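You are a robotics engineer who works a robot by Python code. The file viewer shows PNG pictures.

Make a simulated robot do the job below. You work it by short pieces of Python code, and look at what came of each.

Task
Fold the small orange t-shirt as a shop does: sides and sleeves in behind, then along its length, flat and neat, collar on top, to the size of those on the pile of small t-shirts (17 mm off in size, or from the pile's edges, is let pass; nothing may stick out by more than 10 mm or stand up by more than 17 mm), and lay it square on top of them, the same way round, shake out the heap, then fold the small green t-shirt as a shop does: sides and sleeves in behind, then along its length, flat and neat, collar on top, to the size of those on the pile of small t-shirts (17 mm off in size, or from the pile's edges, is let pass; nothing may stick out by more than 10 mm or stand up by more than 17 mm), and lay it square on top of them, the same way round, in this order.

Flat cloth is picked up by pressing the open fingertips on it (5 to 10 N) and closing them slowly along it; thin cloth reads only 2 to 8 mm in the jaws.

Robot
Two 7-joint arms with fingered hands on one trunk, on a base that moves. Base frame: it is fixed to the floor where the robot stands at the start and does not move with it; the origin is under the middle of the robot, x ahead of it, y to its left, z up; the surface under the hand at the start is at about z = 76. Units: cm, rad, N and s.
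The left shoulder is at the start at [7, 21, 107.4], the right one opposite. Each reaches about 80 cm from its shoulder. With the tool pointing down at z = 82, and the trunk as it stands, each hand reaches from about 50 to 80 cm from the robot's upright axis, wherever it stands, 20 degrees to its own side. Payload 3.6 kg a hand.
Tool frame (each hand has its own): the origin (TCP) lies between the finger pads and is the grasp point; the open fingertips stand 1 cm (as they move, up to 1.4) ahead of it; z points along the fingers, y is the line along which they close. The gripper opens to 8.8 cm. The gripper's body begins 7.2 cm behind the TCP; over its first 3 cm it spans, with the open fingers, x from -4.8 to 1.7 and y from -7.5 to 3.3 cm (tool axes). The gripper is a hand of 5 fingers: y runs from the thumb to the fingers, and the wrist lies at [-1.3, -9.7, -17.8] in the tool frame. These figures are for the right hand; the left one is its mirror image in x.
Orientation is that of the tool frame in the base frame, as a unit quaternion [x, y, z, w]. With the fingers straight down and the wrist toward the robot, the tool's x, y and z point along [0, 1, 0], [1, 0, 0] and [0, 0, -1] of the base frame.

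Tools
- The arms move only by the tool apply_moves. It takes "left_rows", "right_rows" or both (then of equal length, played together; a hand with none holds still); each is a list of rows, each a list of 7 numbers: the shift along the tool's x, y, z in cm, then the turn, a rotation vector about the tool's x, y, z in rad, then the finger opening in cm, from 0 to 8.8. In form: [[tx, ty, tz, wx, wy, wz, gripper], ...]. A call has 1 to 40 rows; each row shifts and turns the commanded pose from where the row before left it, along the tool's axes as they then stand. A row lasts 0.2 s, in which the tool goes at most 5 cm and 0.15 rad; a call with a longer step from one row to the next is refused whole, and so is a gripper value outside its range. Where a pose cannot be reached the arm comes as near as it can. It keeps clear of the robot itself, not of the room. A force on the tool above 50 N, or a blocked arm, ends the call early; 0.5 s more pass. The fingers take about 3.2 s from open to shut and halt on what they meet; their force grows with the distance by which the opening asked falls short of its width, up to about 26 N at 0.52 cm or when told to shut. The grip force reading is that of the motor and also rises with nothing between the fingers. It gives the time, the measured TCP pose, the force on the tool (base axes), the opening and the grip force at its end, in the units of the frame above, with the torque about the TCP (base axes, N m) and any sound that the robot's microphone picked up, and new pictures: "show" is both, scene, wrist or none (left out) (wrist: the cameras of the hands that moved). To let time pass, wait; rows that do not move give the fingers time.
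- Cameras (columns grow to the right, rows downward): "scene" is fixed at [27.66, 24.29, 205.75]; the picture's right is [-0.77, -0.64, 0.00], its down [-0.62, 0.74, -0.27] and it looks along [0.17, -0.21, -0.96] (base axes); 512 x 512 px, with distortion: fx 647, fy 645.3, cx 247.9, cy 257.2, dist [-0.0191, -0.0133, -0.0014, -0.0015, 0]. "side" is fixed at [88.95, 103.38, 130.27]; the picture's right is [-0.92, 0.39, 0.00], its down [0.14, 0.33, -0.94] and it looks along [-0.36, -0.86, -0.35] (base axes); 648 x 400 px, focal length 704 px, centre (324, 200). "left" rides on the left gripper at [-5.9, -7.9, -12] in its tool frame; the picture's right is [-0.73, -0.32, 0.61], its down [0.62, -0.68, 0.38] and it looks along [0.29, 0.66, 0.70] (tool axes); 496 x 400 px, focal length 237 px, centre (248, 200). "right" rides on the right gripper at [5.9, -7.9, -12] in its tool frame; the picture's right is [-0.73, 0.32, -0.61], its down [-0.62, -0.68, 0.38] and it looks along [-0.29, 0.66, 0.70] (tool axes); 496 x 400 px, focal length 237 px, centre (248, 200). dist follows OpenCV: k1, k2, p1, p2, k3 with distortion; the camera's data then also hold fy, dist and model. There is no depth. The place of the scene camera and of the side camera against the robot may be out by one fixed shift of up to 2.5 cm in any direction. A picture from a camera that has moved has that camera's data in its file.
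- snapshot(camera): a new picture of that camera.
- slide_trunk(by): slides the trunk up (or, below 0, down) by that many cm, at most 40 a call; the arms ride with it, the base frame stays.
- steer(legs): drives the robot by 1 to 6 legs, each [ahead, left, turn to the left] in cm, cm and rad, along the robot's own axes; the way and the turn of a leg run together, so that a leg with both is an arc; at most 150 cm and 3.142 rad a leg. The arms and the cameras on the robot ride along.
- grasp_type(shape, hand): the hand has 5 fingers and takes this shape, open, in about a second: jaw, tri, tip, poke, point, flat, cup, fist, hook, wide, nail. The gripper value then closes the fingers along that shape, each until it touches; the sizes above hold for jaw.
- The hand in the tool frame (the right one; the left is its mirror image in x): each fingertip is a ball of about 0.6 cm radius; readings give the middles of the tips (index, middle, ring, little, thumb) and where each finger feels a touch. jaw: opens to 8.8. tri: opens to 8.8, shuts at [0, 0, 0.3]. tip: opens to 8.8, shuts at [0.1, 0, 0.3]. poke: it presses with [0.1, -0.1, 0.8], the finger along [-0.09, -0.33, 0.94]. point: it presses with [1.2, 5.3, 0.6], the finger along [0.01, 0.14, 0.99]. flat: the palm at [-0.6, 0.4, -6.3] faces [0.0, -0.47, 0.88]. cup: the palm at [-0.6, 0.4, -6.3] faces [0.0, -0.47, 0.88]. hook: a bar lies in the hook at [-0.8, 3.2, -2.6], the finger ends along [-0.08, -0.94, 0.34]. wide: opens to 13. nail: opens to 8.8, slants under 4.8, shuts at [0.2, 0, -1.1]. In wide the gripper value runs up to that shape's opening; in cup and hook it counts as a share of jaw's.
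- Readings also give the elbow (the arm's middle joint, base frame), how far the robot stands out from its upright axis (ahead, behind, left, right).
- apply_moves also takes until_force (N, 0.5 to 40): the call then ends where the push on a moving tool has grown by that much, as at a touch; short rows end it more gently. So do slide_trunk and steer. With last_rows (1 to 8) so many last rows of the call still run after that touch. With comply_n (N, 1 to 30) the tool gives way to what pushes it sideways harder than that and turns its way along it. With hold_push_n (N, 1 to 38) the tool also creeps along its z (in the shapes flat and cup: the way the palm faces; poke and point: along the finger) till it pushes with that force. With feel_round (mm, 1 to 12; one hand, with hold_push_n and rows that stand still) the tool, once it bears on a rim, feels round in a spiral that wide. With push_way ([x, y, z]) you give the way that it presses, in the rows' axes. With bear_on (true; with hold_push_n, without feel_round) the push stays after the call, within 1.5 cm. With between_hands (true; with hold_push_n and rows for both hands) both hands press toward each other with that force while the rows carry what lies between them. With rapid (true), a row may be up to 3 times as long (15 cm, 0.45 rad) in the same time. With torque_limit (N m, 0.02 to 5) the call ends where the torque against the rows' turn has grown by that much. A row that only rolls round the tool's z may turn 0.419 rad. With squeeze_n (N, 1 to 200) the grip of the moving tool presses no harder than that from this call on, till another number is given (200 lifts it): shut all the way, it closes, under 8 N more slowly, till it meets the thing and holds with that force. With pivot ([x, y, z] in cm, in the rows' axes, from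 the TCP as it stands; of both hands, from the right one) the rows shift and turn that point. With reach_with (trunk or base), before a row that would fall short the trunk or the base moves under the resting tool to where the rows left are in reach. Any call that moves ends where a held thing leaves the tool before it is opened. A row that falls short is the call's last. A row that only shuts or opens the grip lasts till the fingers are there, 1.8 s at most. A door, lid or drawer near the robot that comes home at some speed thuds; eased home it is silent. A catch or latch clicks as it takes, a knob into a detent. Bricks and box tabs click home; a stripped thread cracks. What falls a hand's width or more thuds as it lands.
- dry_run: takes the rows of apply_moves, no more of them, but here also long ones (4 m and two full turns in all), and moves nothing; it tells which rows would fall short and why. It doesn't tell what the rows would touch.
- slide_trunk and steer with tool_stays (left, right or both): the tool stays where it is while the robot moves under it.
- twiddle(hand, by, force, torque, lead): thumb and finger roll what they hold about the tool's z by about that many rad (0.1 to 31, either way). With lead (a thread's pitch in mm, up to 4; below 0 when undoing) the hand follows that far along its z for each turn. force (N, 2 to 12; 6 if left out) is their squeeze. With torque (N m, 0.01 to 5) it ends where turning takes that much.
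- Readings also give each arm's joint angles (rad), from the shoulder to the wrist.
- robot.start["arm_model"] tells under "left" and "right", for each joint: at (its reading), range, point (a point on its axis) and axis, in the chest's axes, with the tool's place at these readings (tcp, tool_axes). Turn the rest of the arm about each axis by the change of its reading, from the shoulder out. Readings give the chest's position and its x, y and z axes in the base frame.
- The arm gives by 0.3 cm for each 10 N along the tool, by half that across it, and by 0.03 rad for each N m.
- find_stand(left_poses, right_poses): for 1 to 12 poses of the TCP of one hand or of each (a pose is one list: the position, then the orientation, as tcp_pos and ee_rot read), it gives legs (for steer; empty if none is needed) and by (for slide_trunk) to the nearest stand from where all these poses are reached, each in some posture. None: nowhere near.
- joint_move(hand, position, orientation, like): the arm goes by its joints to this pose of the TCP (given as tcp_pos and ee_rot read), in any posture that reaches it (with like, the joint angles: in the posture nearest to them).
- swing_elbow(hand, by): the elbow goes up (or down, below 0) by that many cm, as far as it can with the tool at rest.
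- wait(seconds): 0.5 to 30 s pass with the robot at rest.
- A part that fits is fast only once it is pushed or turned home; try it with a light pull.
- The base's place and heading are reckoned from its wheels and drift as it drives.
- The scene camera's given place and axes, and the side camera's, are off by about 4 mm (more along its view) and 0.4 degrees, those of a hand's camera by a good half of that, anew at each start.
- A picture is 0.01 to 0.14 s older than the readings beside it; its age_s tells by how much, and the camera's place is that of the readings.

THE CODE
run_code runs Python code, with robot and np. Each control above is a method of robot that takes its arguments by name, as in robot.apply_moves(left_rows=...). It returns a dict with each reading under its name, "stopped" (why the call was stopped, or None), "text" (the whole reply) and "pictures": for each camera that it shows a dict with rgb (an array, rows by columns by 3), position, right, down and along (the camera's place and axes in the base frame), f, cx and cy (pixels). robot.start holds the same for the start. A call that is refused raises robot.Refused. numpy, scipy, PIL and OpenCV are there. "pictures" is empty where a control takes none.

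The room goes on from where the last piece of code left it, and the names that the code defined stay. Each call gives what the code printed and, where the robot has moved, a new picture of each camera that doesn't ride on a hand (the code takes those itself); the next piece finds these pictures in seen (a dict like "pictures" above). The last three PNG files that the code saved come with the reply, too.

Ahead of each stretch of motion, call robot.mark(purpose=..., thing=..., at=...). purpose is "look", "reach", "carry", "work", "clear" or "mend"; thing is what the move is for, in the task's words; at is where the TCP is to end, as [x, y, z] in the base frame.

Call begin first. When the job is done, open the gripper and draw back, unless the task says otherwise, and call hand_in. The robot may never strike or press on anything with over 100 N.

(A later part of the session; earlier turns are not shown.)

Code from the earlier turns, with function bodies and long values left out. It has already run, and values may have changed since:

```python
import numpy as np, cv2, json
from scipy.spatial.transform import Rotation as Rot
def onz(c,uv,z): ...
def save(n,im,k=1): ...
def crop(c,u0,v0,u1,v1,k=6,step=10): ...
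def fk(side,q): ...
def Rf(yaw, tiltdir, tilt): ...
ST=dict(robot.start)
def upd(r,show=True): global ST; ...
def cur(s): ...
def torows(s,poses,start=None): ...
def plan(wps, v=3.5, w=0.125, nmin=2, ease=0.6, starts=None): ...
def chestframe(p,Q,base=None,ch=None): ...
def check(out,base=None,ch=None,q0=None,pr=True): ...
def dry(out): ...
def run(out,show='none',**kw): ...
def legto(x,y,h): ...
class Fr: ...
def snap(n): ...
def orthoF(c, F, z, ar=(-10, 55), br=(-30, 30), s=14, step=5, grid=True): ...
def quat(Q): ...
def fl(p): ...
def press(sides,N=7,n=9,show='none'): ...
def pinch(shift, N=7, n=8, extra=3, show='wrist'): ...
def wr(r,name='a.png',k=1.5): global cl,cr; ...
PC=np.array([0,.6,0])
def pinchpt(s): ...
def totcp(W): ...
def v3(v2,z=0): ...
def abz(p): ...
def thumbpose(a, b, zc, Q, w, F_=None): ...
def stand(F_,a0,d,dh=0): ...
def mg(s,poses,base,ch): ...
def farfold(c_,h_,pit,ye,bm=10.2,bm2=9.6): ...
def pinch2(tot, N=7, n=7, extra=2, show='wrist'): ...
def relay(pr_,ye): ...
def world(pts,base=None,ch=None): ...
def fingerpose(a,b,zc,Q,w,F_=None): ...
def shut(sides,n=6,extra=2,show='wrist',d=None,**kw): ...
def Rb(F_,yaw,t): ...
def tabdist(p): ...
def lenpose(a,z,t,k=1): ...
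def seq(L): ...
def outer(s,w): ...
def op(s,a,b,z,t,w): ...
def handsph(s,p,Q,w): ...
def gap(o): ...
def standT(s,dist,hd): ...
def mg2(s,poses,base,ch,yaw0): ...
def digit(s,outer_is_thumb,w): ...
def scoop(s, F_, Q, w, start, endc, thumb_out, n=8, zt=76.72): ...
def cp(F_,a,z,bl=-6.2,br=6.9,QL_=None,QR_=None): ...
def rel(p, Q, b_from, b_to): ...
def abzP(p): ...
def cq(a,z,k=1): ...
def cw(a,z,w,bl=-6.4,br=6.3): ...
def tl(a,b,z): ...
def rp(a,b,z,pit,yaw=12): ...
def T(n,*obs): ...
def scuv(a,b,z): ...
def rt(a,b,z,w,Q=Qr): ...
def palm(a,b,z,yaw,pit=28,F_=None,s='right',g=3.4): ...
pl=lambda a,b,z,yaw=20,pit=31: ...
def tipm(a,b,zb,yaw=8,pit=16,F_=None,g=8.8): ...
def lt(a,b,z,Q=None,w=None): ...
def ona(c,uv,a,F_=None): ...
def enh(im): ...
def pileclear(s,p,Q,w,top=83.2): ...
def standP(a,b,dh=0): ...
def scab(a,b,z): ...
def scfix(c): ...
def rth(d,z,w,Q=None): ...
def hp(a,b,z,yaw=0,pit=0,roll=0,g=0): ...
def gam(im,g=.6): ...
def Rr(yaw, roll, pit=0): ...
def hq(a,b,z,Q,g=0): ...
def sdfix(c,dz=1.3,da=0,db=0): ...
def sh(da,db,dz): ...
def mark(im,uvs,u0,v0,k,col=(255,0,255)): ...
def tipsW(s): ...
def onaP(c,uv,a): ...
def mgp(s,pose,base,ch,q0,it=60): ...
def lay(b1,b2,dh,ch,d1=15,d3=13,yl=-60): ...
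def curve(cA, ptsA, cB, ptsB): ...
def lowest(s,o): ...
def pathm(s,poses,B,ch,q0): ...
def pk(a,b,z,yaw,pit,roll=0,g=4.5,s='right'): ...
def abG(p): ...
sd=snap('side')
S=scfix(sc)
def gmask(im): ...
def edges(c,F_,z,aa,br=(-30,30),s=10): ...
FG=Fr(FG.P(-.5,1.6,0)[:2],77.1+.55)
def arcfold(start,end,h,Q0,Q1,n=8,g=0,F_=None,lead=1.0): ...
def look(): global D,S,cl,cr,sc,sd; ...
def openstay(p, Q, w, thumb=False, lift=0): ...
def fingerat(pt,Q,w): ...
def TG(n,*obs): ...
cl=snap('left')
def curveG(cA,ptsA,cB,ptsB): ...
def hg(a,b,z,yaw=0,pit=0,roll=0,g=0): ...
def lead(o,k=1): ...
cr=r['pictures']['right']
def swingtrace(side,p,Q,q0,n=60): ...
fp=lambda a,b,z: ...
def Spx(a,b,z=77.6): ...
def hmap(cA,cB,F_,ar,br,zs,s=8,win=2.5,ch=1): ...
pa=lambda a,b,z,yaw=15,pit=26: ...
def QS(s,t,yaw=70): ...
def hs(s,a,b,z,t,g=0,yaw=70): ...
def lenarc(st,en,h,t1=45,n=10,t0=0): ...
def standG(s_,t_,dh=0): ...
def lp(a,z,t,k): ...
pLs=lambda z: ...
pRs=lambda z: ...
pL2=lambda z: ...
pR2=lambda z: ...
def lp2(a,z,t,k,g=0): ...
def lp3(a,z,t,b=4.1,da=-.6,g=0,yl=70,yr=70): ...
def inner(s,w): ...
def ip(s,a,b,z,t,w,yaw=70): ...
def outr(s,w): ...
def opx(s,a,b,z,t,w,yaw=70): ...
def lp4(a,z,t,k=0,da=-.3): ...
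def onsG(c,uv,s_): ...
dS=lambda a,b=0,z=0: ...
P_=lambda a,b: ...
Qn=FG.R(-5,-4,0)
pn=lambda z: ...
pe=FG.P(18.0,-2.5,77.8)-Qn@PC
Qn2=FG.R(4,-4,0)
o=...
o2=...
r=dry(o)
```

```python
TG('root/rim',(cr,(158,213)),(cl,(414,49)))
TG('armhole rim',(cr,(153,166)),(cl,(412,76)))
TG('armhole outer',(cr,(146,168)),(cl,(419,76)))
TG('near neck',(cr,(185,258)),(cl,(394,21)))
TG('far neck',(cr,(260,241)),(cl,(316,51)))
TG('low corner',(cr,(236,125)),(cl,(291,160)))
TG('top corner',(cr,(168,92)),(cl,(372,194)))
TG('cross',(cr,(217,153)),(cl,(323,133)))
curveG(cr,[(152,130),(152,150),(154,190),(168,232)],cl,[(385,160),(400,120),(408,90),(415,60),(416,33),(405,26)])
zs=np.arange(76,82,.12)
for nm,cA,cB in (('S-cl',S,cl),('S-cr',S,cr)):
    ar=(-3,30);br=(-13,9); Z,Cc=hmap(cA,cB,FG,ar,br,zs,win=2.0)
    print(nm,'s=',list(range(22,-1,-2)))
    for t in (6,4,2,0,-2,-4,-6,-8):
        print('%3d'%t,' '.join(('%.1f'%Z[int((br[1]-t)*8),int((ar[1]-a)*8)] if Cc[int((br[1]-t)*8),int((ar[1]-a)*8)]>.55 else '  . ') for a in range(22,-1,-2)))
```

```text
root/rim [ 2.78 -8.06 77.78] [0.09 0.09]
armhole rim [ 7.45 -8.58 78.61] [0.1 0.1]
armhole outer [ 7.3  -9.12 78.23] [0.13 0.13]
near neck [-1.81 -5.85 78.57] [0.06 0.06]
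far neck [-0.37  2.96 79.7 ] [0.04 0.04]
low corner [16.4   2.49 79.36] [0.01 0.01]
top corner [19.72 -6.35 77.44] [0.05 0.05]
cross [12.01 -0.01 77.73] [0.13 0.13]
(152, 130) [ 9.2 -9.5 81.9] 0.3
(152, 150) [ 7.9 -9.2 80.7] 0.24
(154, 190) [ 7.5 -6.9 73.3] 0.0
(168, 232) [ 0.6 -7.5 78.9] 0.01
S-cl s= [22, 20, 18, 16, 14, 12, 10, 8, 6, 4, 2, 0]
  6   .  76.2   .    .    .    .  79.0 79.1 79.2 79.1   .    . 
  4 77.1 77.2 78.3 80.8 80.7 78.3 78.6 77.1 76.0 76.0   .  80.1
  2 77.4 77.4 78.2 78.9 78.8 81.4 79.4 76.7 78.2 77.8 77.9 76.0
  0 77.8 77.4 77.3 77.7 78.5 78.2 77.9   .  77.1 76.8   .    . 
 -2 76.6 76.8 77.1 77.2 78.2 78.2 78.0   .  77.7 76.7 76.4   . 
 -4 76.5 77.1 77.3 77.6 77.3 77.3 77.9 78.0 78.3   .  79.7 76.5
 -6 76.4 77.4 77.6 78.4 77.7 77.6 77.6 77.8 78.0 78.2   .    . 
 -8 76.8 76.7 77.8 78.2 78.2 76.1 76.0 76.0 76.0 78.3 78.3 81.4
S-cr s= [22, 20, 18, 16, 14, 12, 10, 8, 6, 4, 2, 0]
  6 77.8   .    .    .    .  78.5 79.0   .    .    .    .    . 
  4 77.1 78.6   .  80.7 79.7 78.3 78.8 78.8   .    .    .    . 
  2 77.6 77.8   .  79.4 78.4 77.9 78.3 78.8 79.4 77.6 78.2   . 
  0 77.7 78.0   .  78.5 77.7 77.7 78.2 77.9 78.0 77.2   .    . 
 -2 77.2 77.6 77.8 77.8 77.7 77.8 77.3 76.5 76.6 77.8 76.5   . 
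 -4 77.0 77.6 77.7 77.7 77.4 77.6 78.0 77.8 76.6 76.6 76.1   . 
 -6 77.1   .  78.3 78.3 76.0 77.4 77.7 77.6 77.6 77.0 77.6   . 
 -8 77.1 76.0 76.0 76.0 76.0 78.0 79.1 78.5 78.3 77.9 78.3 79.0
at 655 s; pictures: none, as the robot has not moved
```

```python
robot.mark(purpose='reach',thing='shoulders of the green t-shirt',at=fl(FG.P(3,3.5,77.6)))
upd(robot.slide_trunk(by=-5.5,tool_stays='both'))
QL3=QS('left',-12,84); QR3=QS('right',-12,80); w3=5.4
pL3=lambda z: thumbpose(4.2,3.5,z,QL3,w3,FG); pR3=lambda z: fingerpose(3.9,-7.4,z,QR3,w3,FG)
o=plan({'left':[(pL3(87)+dS(6,.5,0),QS('left',0,74),w3),(pL3(82.6),QL3,w3)],'right':[(pR3(85.5)+dS(-1.5,-1,0),QS('right',-6,74),w3),(pR3(82.2),QR3,w3)]},v=3)
print(gap(o).round(1),min(pileclear('right',*x) for x in o['right']),min(pileclear('left',*x) for x in o['left']))
print('low',pileclear('left',pL3(78.2),QL3,w3),pileclear('right',pR3(78.2),QR3,w3)); r=dry(o)
if 'short' not in r['text'][:80] and gap(o).min()>1.2:
    run(o); look()
    print([abG(t).round(1) for t in tipsW('right')]);print([abG(t).round(1) for t in tipsW('left')])
    save('a.png',np.hstack([cl['rgb'],cr['rgb']]),1.7)
```

```text
t=656.0 stopped=None base=[12.24, 30.77, -0.207] chest=[12.61, 30.58, 104.96]
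  left [69.31, 33.93, 88.03] F [0.1, -0.3, -0.3] w 3.56 gf 0.0 q [ 1.59  0.9  -1.57  1.79  1.52 -0.94  0.11]
  right [59.67, 4.28, 87.55] F [0.0, 0.1, 0.0] w 5.02 gf 0.0 q [ 1.65  1.   -1.66  1.88  1.66 -0.9  -0.09]
[20.6 18.7 16.5 14.2 11.7  9.5  8.   7.4  7.3  7.   5.7  5. ] 7.516365209851903 4.626744195908128
low 4.107019566249354 6.3411273762732145
left hand would fall short: row 11, 12 (row 11: the arm is stretched; short by 0.7 cm and 0.017 rad; no clear posture reaches the last pose from here; it does with the base 10.0 cm ahead and 0.0 to the left; it does with the tool turned by [-0.052, -0.506, -0.105] rad about the base axes; with reach_with the robot looks for a place from which the rows are in reach)
left fingertips at the last pose, as now bent (base frame): [[69.3, 3.7, 81.3], [70.7, 3.5, 81.2], [72.1, 3.3, 81.7], [73.3, 2.7, 82.6], [70.3, 8.4, 82.3]]
right fingertips at the last pose, as now bent (base frame): [[59.3, 11.2, 82.1], [60.6, 10.6, 82.1], [61.9, 10.0, 82.3], [63.1, 9.5, 83.3], [57.4, 5.3, 80.8]]
at 656 s; pictures: scene, side
```

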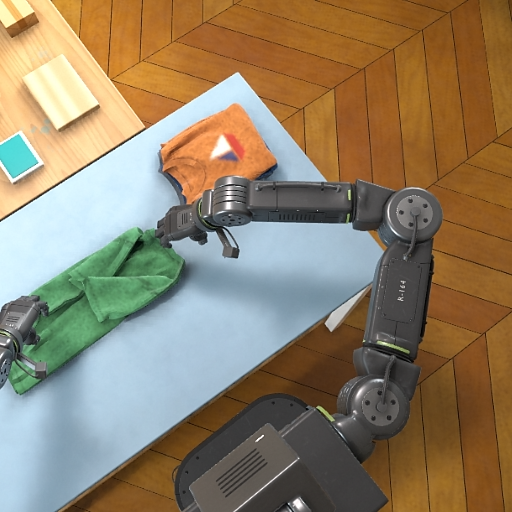

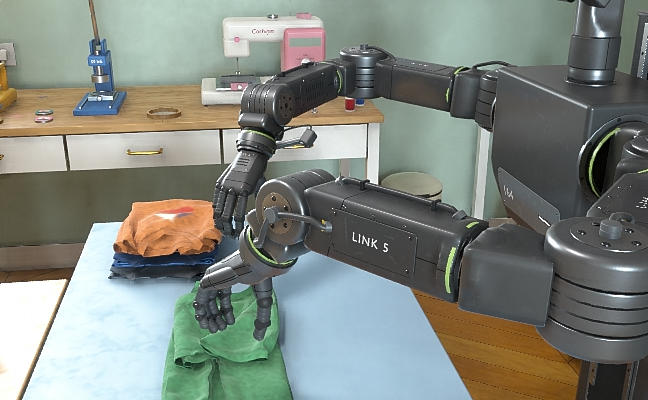

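```python
def leanT(Q,deg,F_=None):
    F_=F_ or FG; ax=np.cross([0,0,-1.],np.r_[F_.b[:2],0]); return Rot.from_rotvec(ax*np.radians(deg)).as_matrix()@Q
for yaw,t,ln in ((84,-12,6),(80,-12,6),(80,-10,8),(76,-10,4),(76,-12,8)):
    Q=leanT(QS('left',t,yaw),ln)
    o=plan({'left':[(pL3(87)+dS(6,.5,0),QS('left',0,74),w3),(thumbpose(4.2,3.3,82.6,Q,w3,FG),Q,w3),(thumbpose(4.2,3.3,78.2,Q,w3,FG),Q,w3)]},v=3)
    p=o['left'][-1][0]; r=robot.dry_run(left_rows=torows('left',o['left']))
    print(yaw,t,ln,r['text'][:60].replace('\n',' '),[abG(p+Q@np.array(x)).round(1).tolist() for x in ((-.5,w3/2+.6,.33),(.9,w3/2+.6,.33))],round(check(o,pr=False)['left'][0].min(),2))
```

```text
84 -12 6 every row is in reach left fingertips at the last pose, as n [[-2.3, 3.6, 76.8], [-2.1, 5.0, 77.0]] 0.07
80 -12 6 every row is in reach left fingertips at the last pose, as n [[-2.2, 4.1, 76.8], [-2.0, 5.5, 77.0]] 0.14
80 -10 8 every row is in reach left fingertips at the last pose, as n [[-2.3, 4.1, 77.1], [-2.0, 5.5, 77.3]] 0.23
76 -10 4 every row is in reach left fingertips at the last pose, as n [[-2.2, 4.5, 77.1], [-1.9, 5.8, 77.2]] 0.16
76 -12 8 every row is in reach left fingertips at the last pose, as n [[-2.2, 4.6, 76.9], [-1.8, 5.9, 77.2]] 0.22
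at 656 s; pictures: scene, side
```

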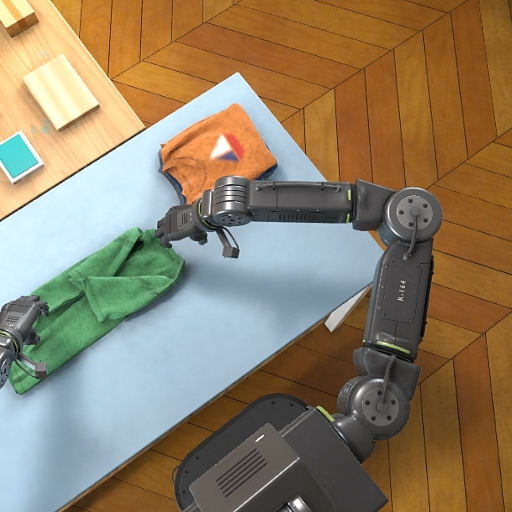

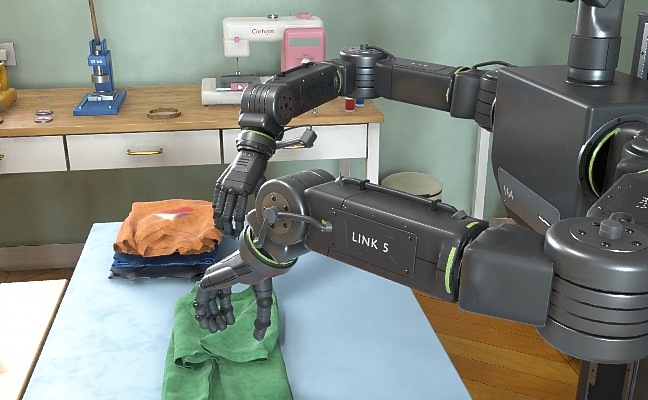

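```python
QL3=leanT(QS('left',-12,82),7)
pL3=lambda z: thumbpose(4.2,3.35,z,QL3,w3,FG)
o=plan({'left':[(pL3(87)+dS(6,.5,0),QS('left',0,74),w3),(pL3(83.2),QL3,w3),(pL3(79.9),QL3,w3)],'right':[(pR3(85.5)+dS(-1.5,-1,0),QS('right',-6,74),w3),(pR3(82.6),QR3,w3),(pR3(79.5),QR3,w3)]},v=2.6)
print(gap(o).round(1),min(pileclear('right',*x) for x in o['right']),min(pileclear('left',*x) for x in o['left'])); r=dry(o)
if 'short' not in r['text'][:80] and gap(o).min()>1.2:
    run(o); look()
    print([abG(t).round(1) for t in tipsW('right')]);print([abG(t).round(1) for t in tipsW('left')])
    save('a.png',np.hstack([crop(cl,150,150,370,370,k=4),crop(cr,140,150,360,370,k=4)]))
    save('c.png',crop(sd,140,240,330,380,k=6))
```

```text
[20.9 19.3 17.4 15.5 13.4 11.3  9.4  8.1  7.5  7.3  6.8  4.7  3.8  3.8  3.8] 7.149847680494969 4.110484301208237
every row is in reach
left fingertips at the last pose, as now bent (base frame): [[69.5, 3.7, 78.7], [70.9, 3.5, 78.8], [72.2, 3.4, 79.4], [73.3, 2.9, 80.5], [70.2, 8.4, 79.7]]
right fingertips at the last pose, as now bent (base frame): [[59.3, 11.2, 79.4], [60.6, 10.6, 79.4], [61.8, 10.0, 79.6], [63.1, 9.5, 80.6], [57.4, 5.3, 78.1]]
t=660.6 stopped=None base=[12.24, 30.77, -0.207] chest=[12.61, 30.43, 104.67]
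  left [70.04, 5.95, 79.45] F [-0.8, 0.6, 0.0] w 5.38 gf 0.0 q [ 1.45 -0.21 -1.53  0.57  1.64 -1.06 -0.76]
  right [58.55, 8.09, 79.07] F [0.4, 0.5, 0.8] w 5.36 gf 0.2 q [ 1.32  0.94 -1.54  1.72  2.07 -0.79 -0.92]
[array([ 3.8, -7.9, 79.3]), array([ 3.7, -6.5, 79.4]), array([ 3.3, -5. , 79.7]), array([ 3.1, -3.8, 80.6]), array([-2.5, -8.5, 78.1])]
[array([-2.2,  3.7, 78.4]), array([-2.1,  5.2, 78.6]), array([-2. ,  6.5, 79.1]), array([-2.2,  7.7, 80.2]), array([ 4.2,  3.2, 79.8])]
at 661 s; pictures: scene, side, a.png, c.png
```

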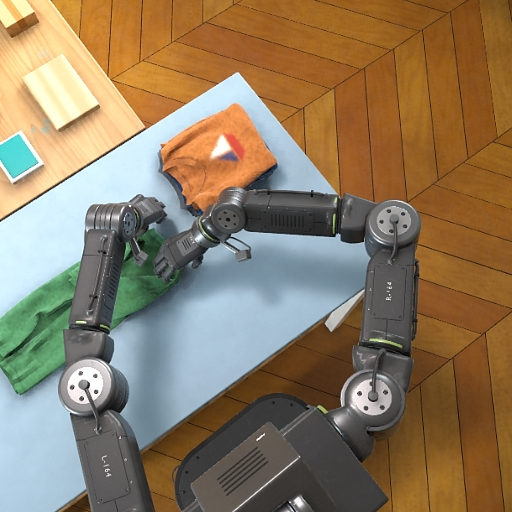

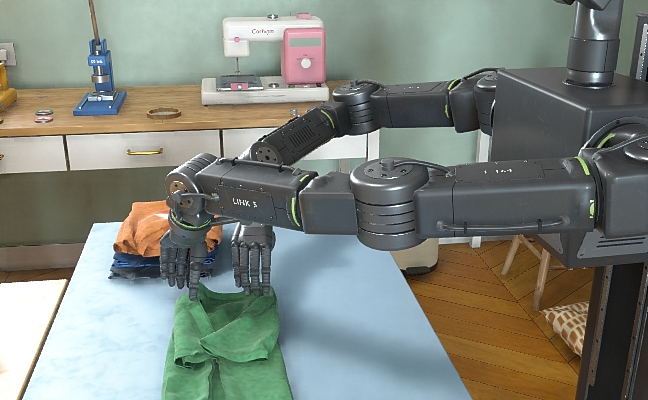

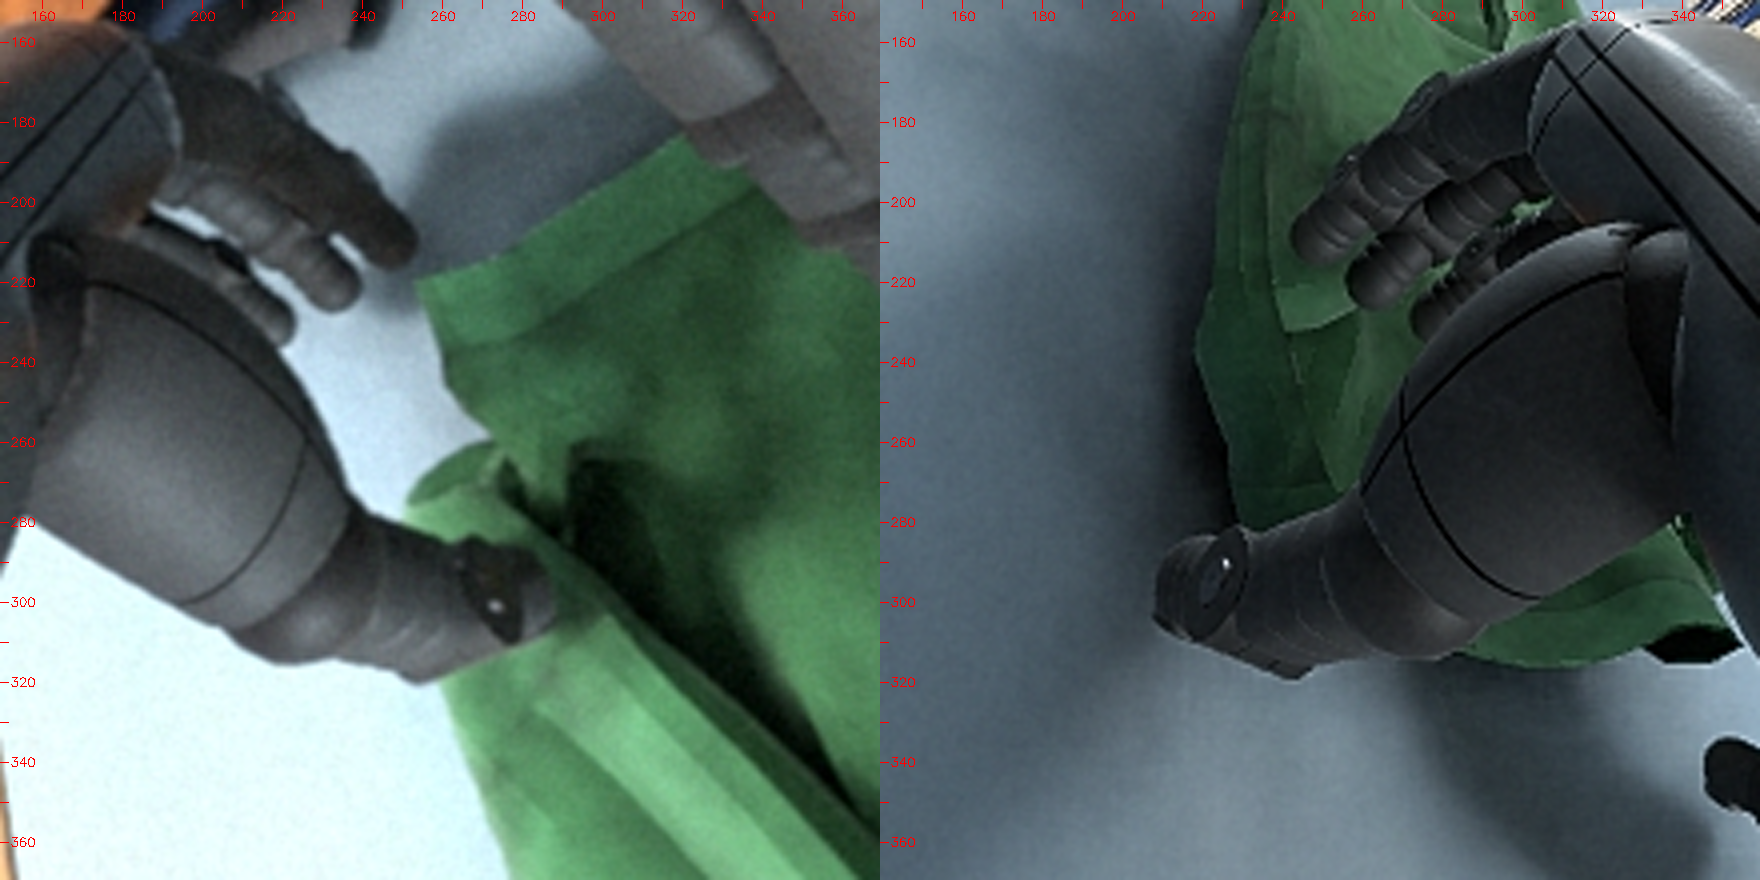

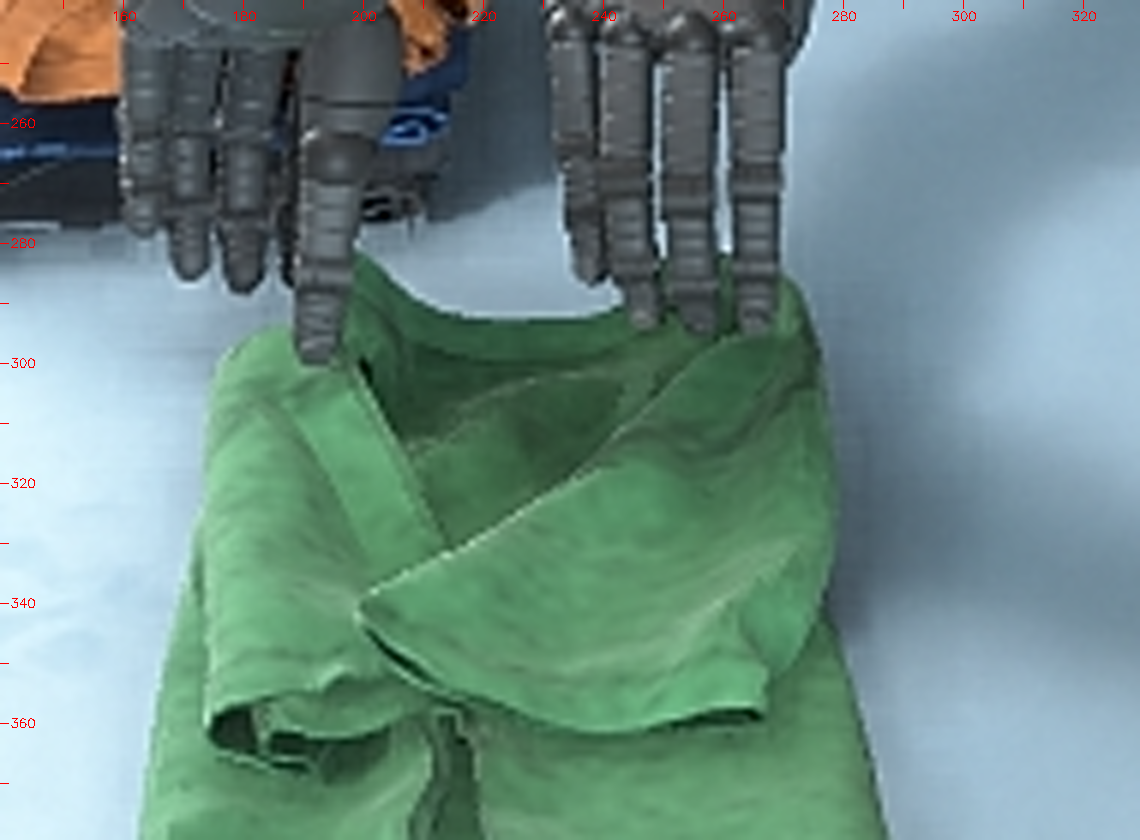

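```python
p0L,LL=scoop('left',FG,QL3,w3,(-2.1,4.4),(3.1,3.7,77.5),False,n=10,zt=76.75)
p0R,LR=scoop('right',FG,QR3,w3,(-2.4,-8.2),(3.2,-7.2,77.6),True,n=10,zt=76.85)
o=plan({'left':[(p0L,QL3,w3)],'right':[(p0R,QR3,w3)]},v=.9); o['left']+=LL; o['right']+=LR
print(gap(o).round(1),lowest('left',o),lowest('right',o)); r=dry(o)
if 'short' not in r['text'][:80]:
    run(o); look()
    print(abG(pinchpt('left')),abG(pinchpt('right')))
    print([abG(t).round(1) for t in tipsW('right')]);print([abG(t).round(1) for t in tipsW('left')])
    save('a.png',np.hstack([crop(cl,150,150,370,370,k=4),crop(cr,140,150,360,370,k=4)]))
    save('c.png',crop(sd,140,240,330,380,k=6))
```

```text
[3.6 3.6 3.5 3.4 3.4 3.3 3.2 3.1 3.  3.  2.9 2.8 2.9 2.9 2.9 2.9 2.9] 75.90150968697002 76.03568832093312
every row is in reach
left fingertips at the last pose, as now bent (base frame): [[69.8, 5.6, 76.7], [71.3, 5.5, 76.8], [72.6, 5.3, 77.4], [73.7, 4.8, 78.5], [70.7, 12.1, 78.0]]
right fingertips at the last pose, as now bent (base frame): [[60.4, 13.1, 77.8], [61.7, 12.7, 77.8], [63.1, 12.1, 78.0], [64.2, 11.6, 79.0], [58.4, 7.0, 76.5]]
t=664.7 stopped=None base=[12.24, 30.77, -0.207] chest=[12.61, 30.46, 104.75]
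  left [70.44, 8.71, 77.65] F [-0.5, 1.0, -1.0] w 0.57 gf 26.2 q [ 1.44 -0.07 -1.61  0.76  1.67 -1.   -0.7 ]
  right [59.62, 9.98, 77.43] F [0.0, 1.0, 1.4] w 0.44 gf 26.4 q [ 1.3   0.87 -1.57  1.68  2.04 -0.75 -0.9 ]
[ 3.12  3.65 77.54] [ 3.2  -7.18 77.55]
[array([ 3.8, -7.7, 77.3]), array([ 3.2, -6.1, 77.4]), array([ 2.6, -4.9, 77.3]), array([ 2.3, -3.6, 78.4]), array([ 2.9, -7.3, 77.8])]
[array([ 2.9,  3.2, 77.2]), array([ 2.6,  4.8, 77.1]), array([ 3.5,  5.8, 77.9]), array([ 3.3,  6.9, 79. ]), array([ 3.2,  4. , 78. ])]
at 665 s; pictures: scene, side, a.png, c.png
```

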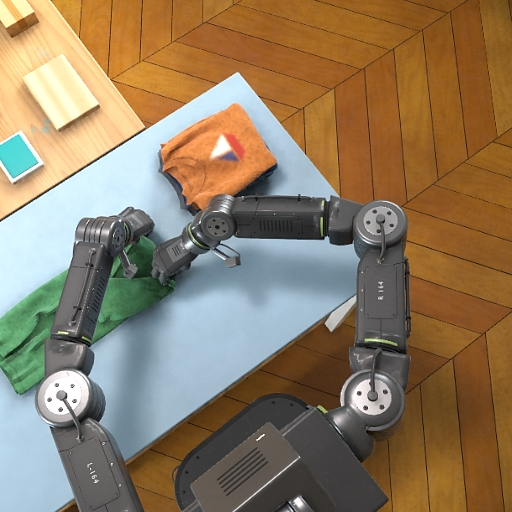

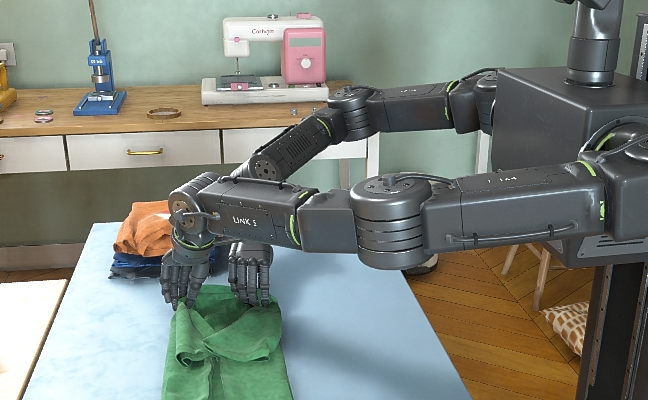

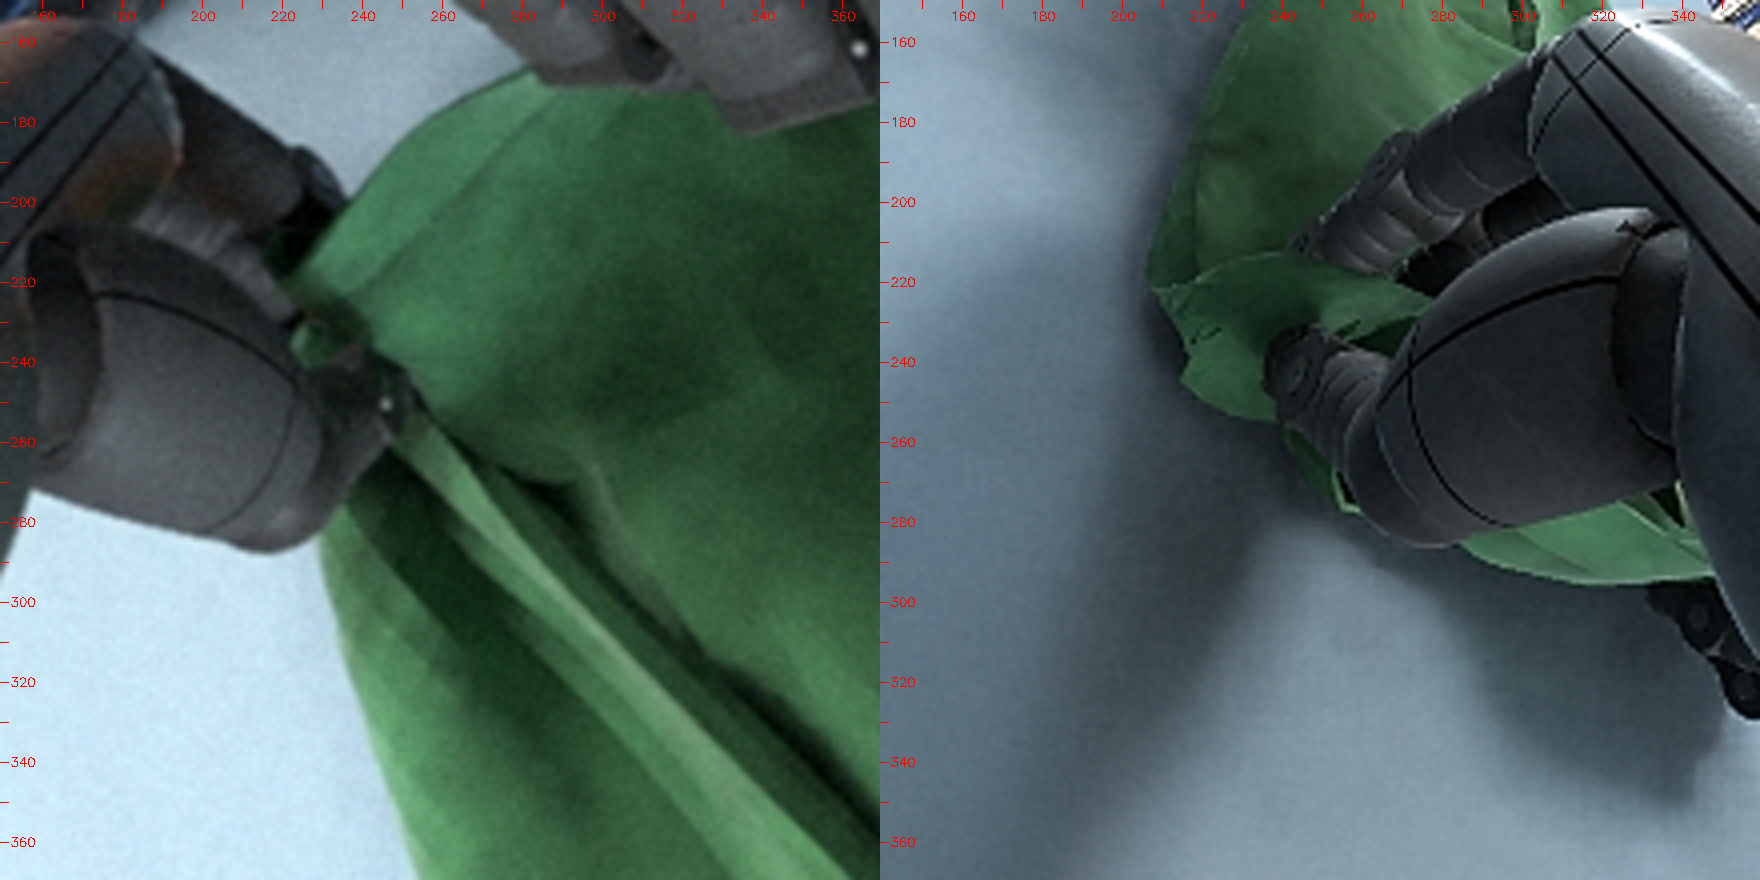

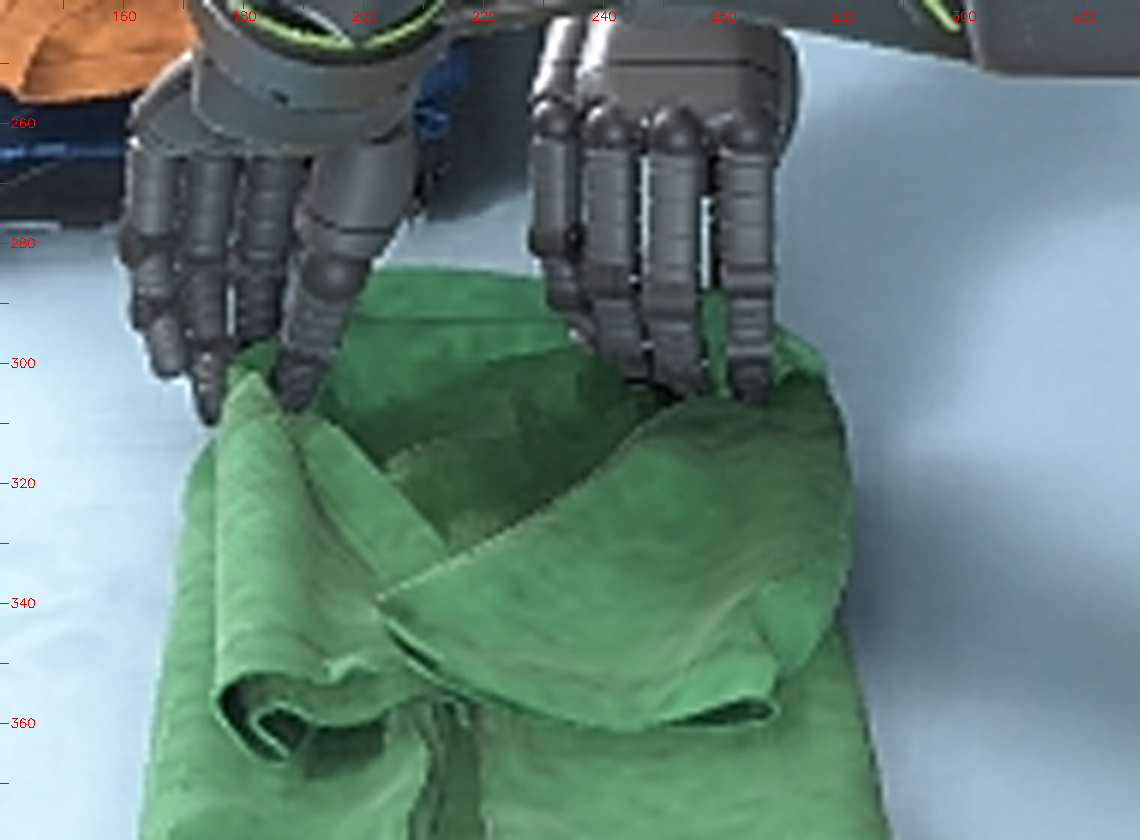

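```python
def lp5(a,z,t,k,yl=76,yr=76,ln=0,da=0):
    Q=leanT(QS('left',t,yl),ln)
    return {'left':(FG.P(a,3.65+k,z)-Q@PC,Q,0),'right':hs('right',a+.1+da,-7.18+k,z,t,0,yr)}
o=plan(seq([lp5(3.3,80.3,-6,0,81,79,6),lp5(4.9,84,5,.2,79,77,3),lp5(7.8,87.2,16,.5,77,76,0)]),v=2.0); print(gap(o).round(1)); r=dry(o)
robot.mark(purpose='work',thing='collar end of the green t-shirt',at=fl(o['left'][-1][0]))
if 'short' not in r['text'][:80]:
    run(o); look()
    save('a.png',np.hstack([cl['rgb'],cr['rgb']]),1.7)
    save('b.png',orthoF(cr,FG,77.0,(12,46),(-16,12),s=20))
    save('c.png',crop(sd,120,200,360,400,k=4))
```

```text
[2.9 3.  3.1 3.3 3.5 3.7 3.8 3.9]
every row is in reach
left fingertips at the last pose, as now bent (base frame): [[71.5, 12.4, 87.0], [73.0, 11.7, 86.8], [74.3, 12.7, 86.9], [75.5, 12.9, 87.9], [72.4, 12.8, 87.5]]
right fingertips at the last pose, as now bent (base frame): [[61.1, 15.5, 86.6], [62.3, 14.5, 87.0], [63.3, 13.6, 87.3], [64.6, 13.6, 88.4], [61.1, 14.8, 87.5]]
t=667.8 stopped=None base=[12.24, 30.77, -0.207] chest=[12.67, 30.54, 104.67]
  left [72.0, 13.14, 86.96] F [0.2, -0.5, 0.4] w 0.57 gf 25.9 q [ 1.38  0.26 -1.3   1.01  1.96 -0.98 -0.8 ]
  right [61.1, 14.42, 87.31] F [0.7, -0.2, -0.5] w 0.29 gf 26.4 q [ 1.77  0.57 -1.75  1.7   1.74 -1.1  -0.23]
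at 668 s; pictures: scene, side, a.png, b.png, c.png
```

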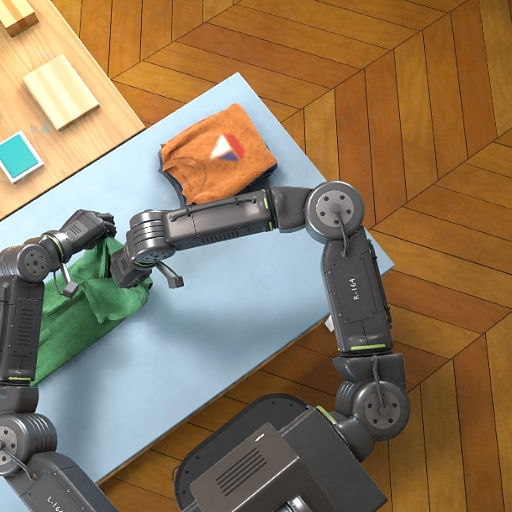

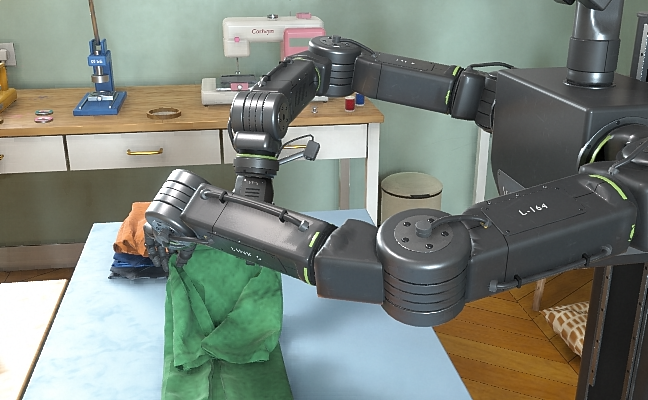

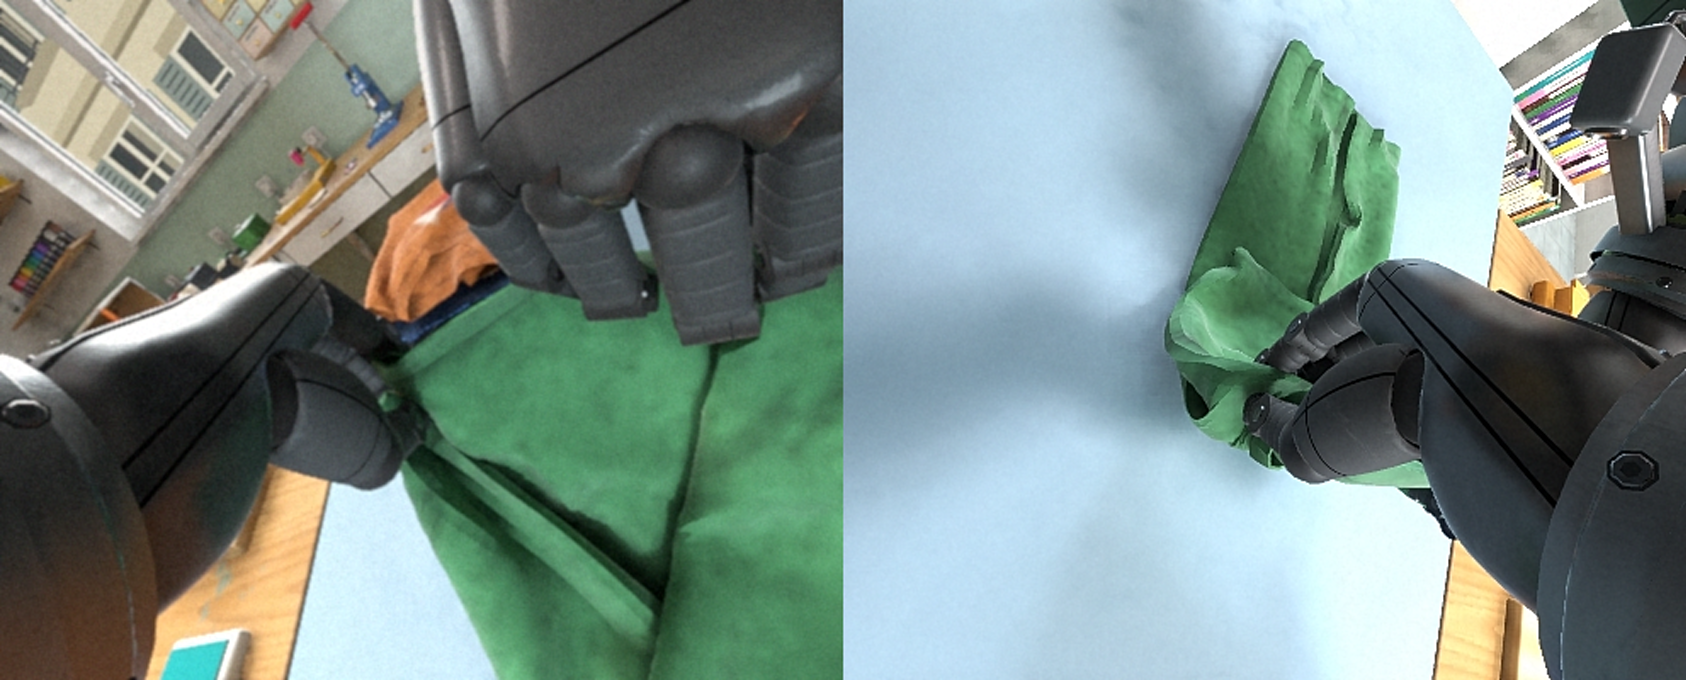

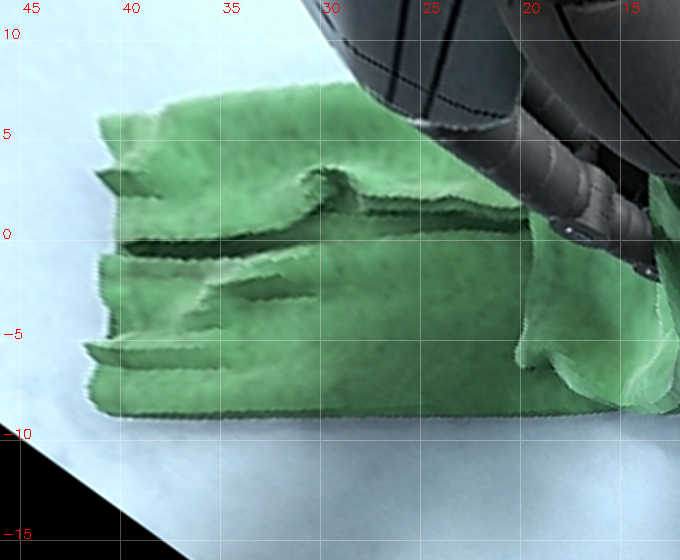

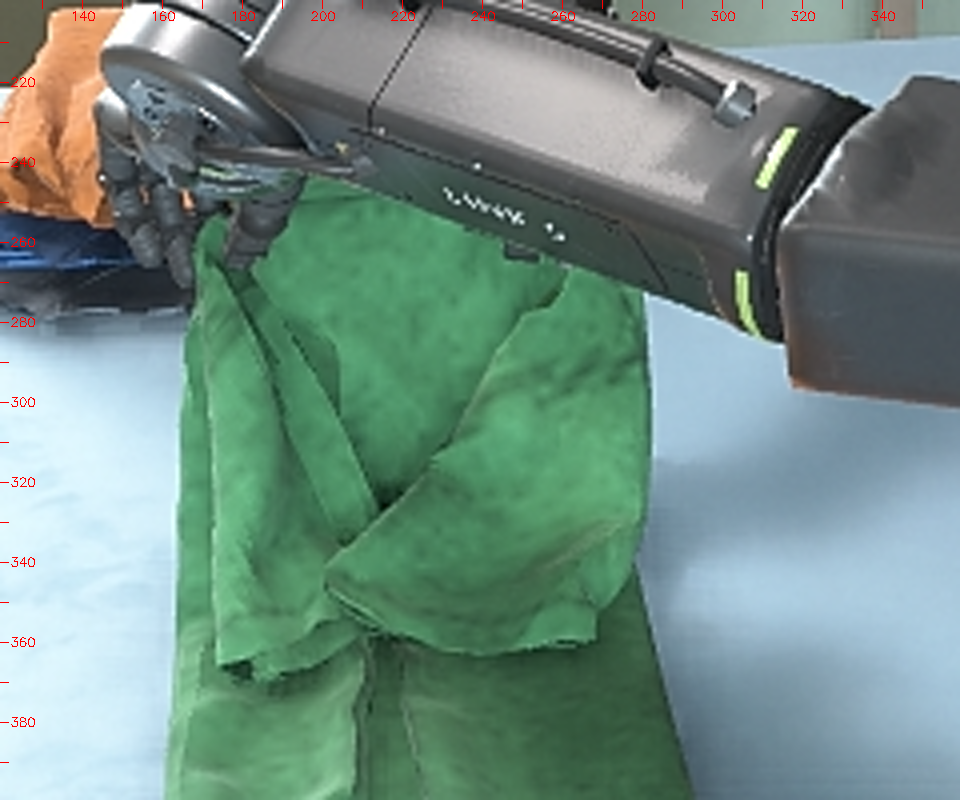

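```python
robot.mark(purpose='work',thing='collar end of the green t-shirt',at=fl(cur('left')[0]+dS(21)))
x,y,h=ST['robot x, y, heading']; d=dS(20.2,0.2)
upd(robot.steer(legs=[legto(x+d[0],y+d[1],h)])); look()
print(abG(pinchpt('left')),abG(pinchpt('right')),abG(np.r_[ST['robot x, y, heading'][:2],0]))
save('a.png',np.hstack([cl['rgb'],cr['rgb']]),1.7)
save('b.png',np.vstack([orthoF(c,FG,77.5,(12,45),(-14,12),s=20) for c in (S,cr)]))
save('c.png',crop(sd,120,280,360,400,k=5))
```

```text
t=670.1 stopped=None base=[16.49, 50.63, -0.201] chest=[17.15, 50.49, 104.67]
  left [76.52, 33.35, 87.01] F [-0.6, -0.6, 0.9] w 0.57 gf 26.1 q [ 1.38  0.26 -1.3   1.01  1.96 -0.98 -0.8 ]
  right [65.64, 34.59, 87.32] F [0.9, -0.3, -0.3] w 0.29 gf 26.4 q [ 1.77  0.57 -1.75  1.7   1.74 -1.1  -0.23]
[28.51  4.36 87.17] [28.51 -6.52 87.16] [ 33.11 -58.11   0.  ]
at 670 s; pictures: scene, side, a.png, b.png, c.png
```

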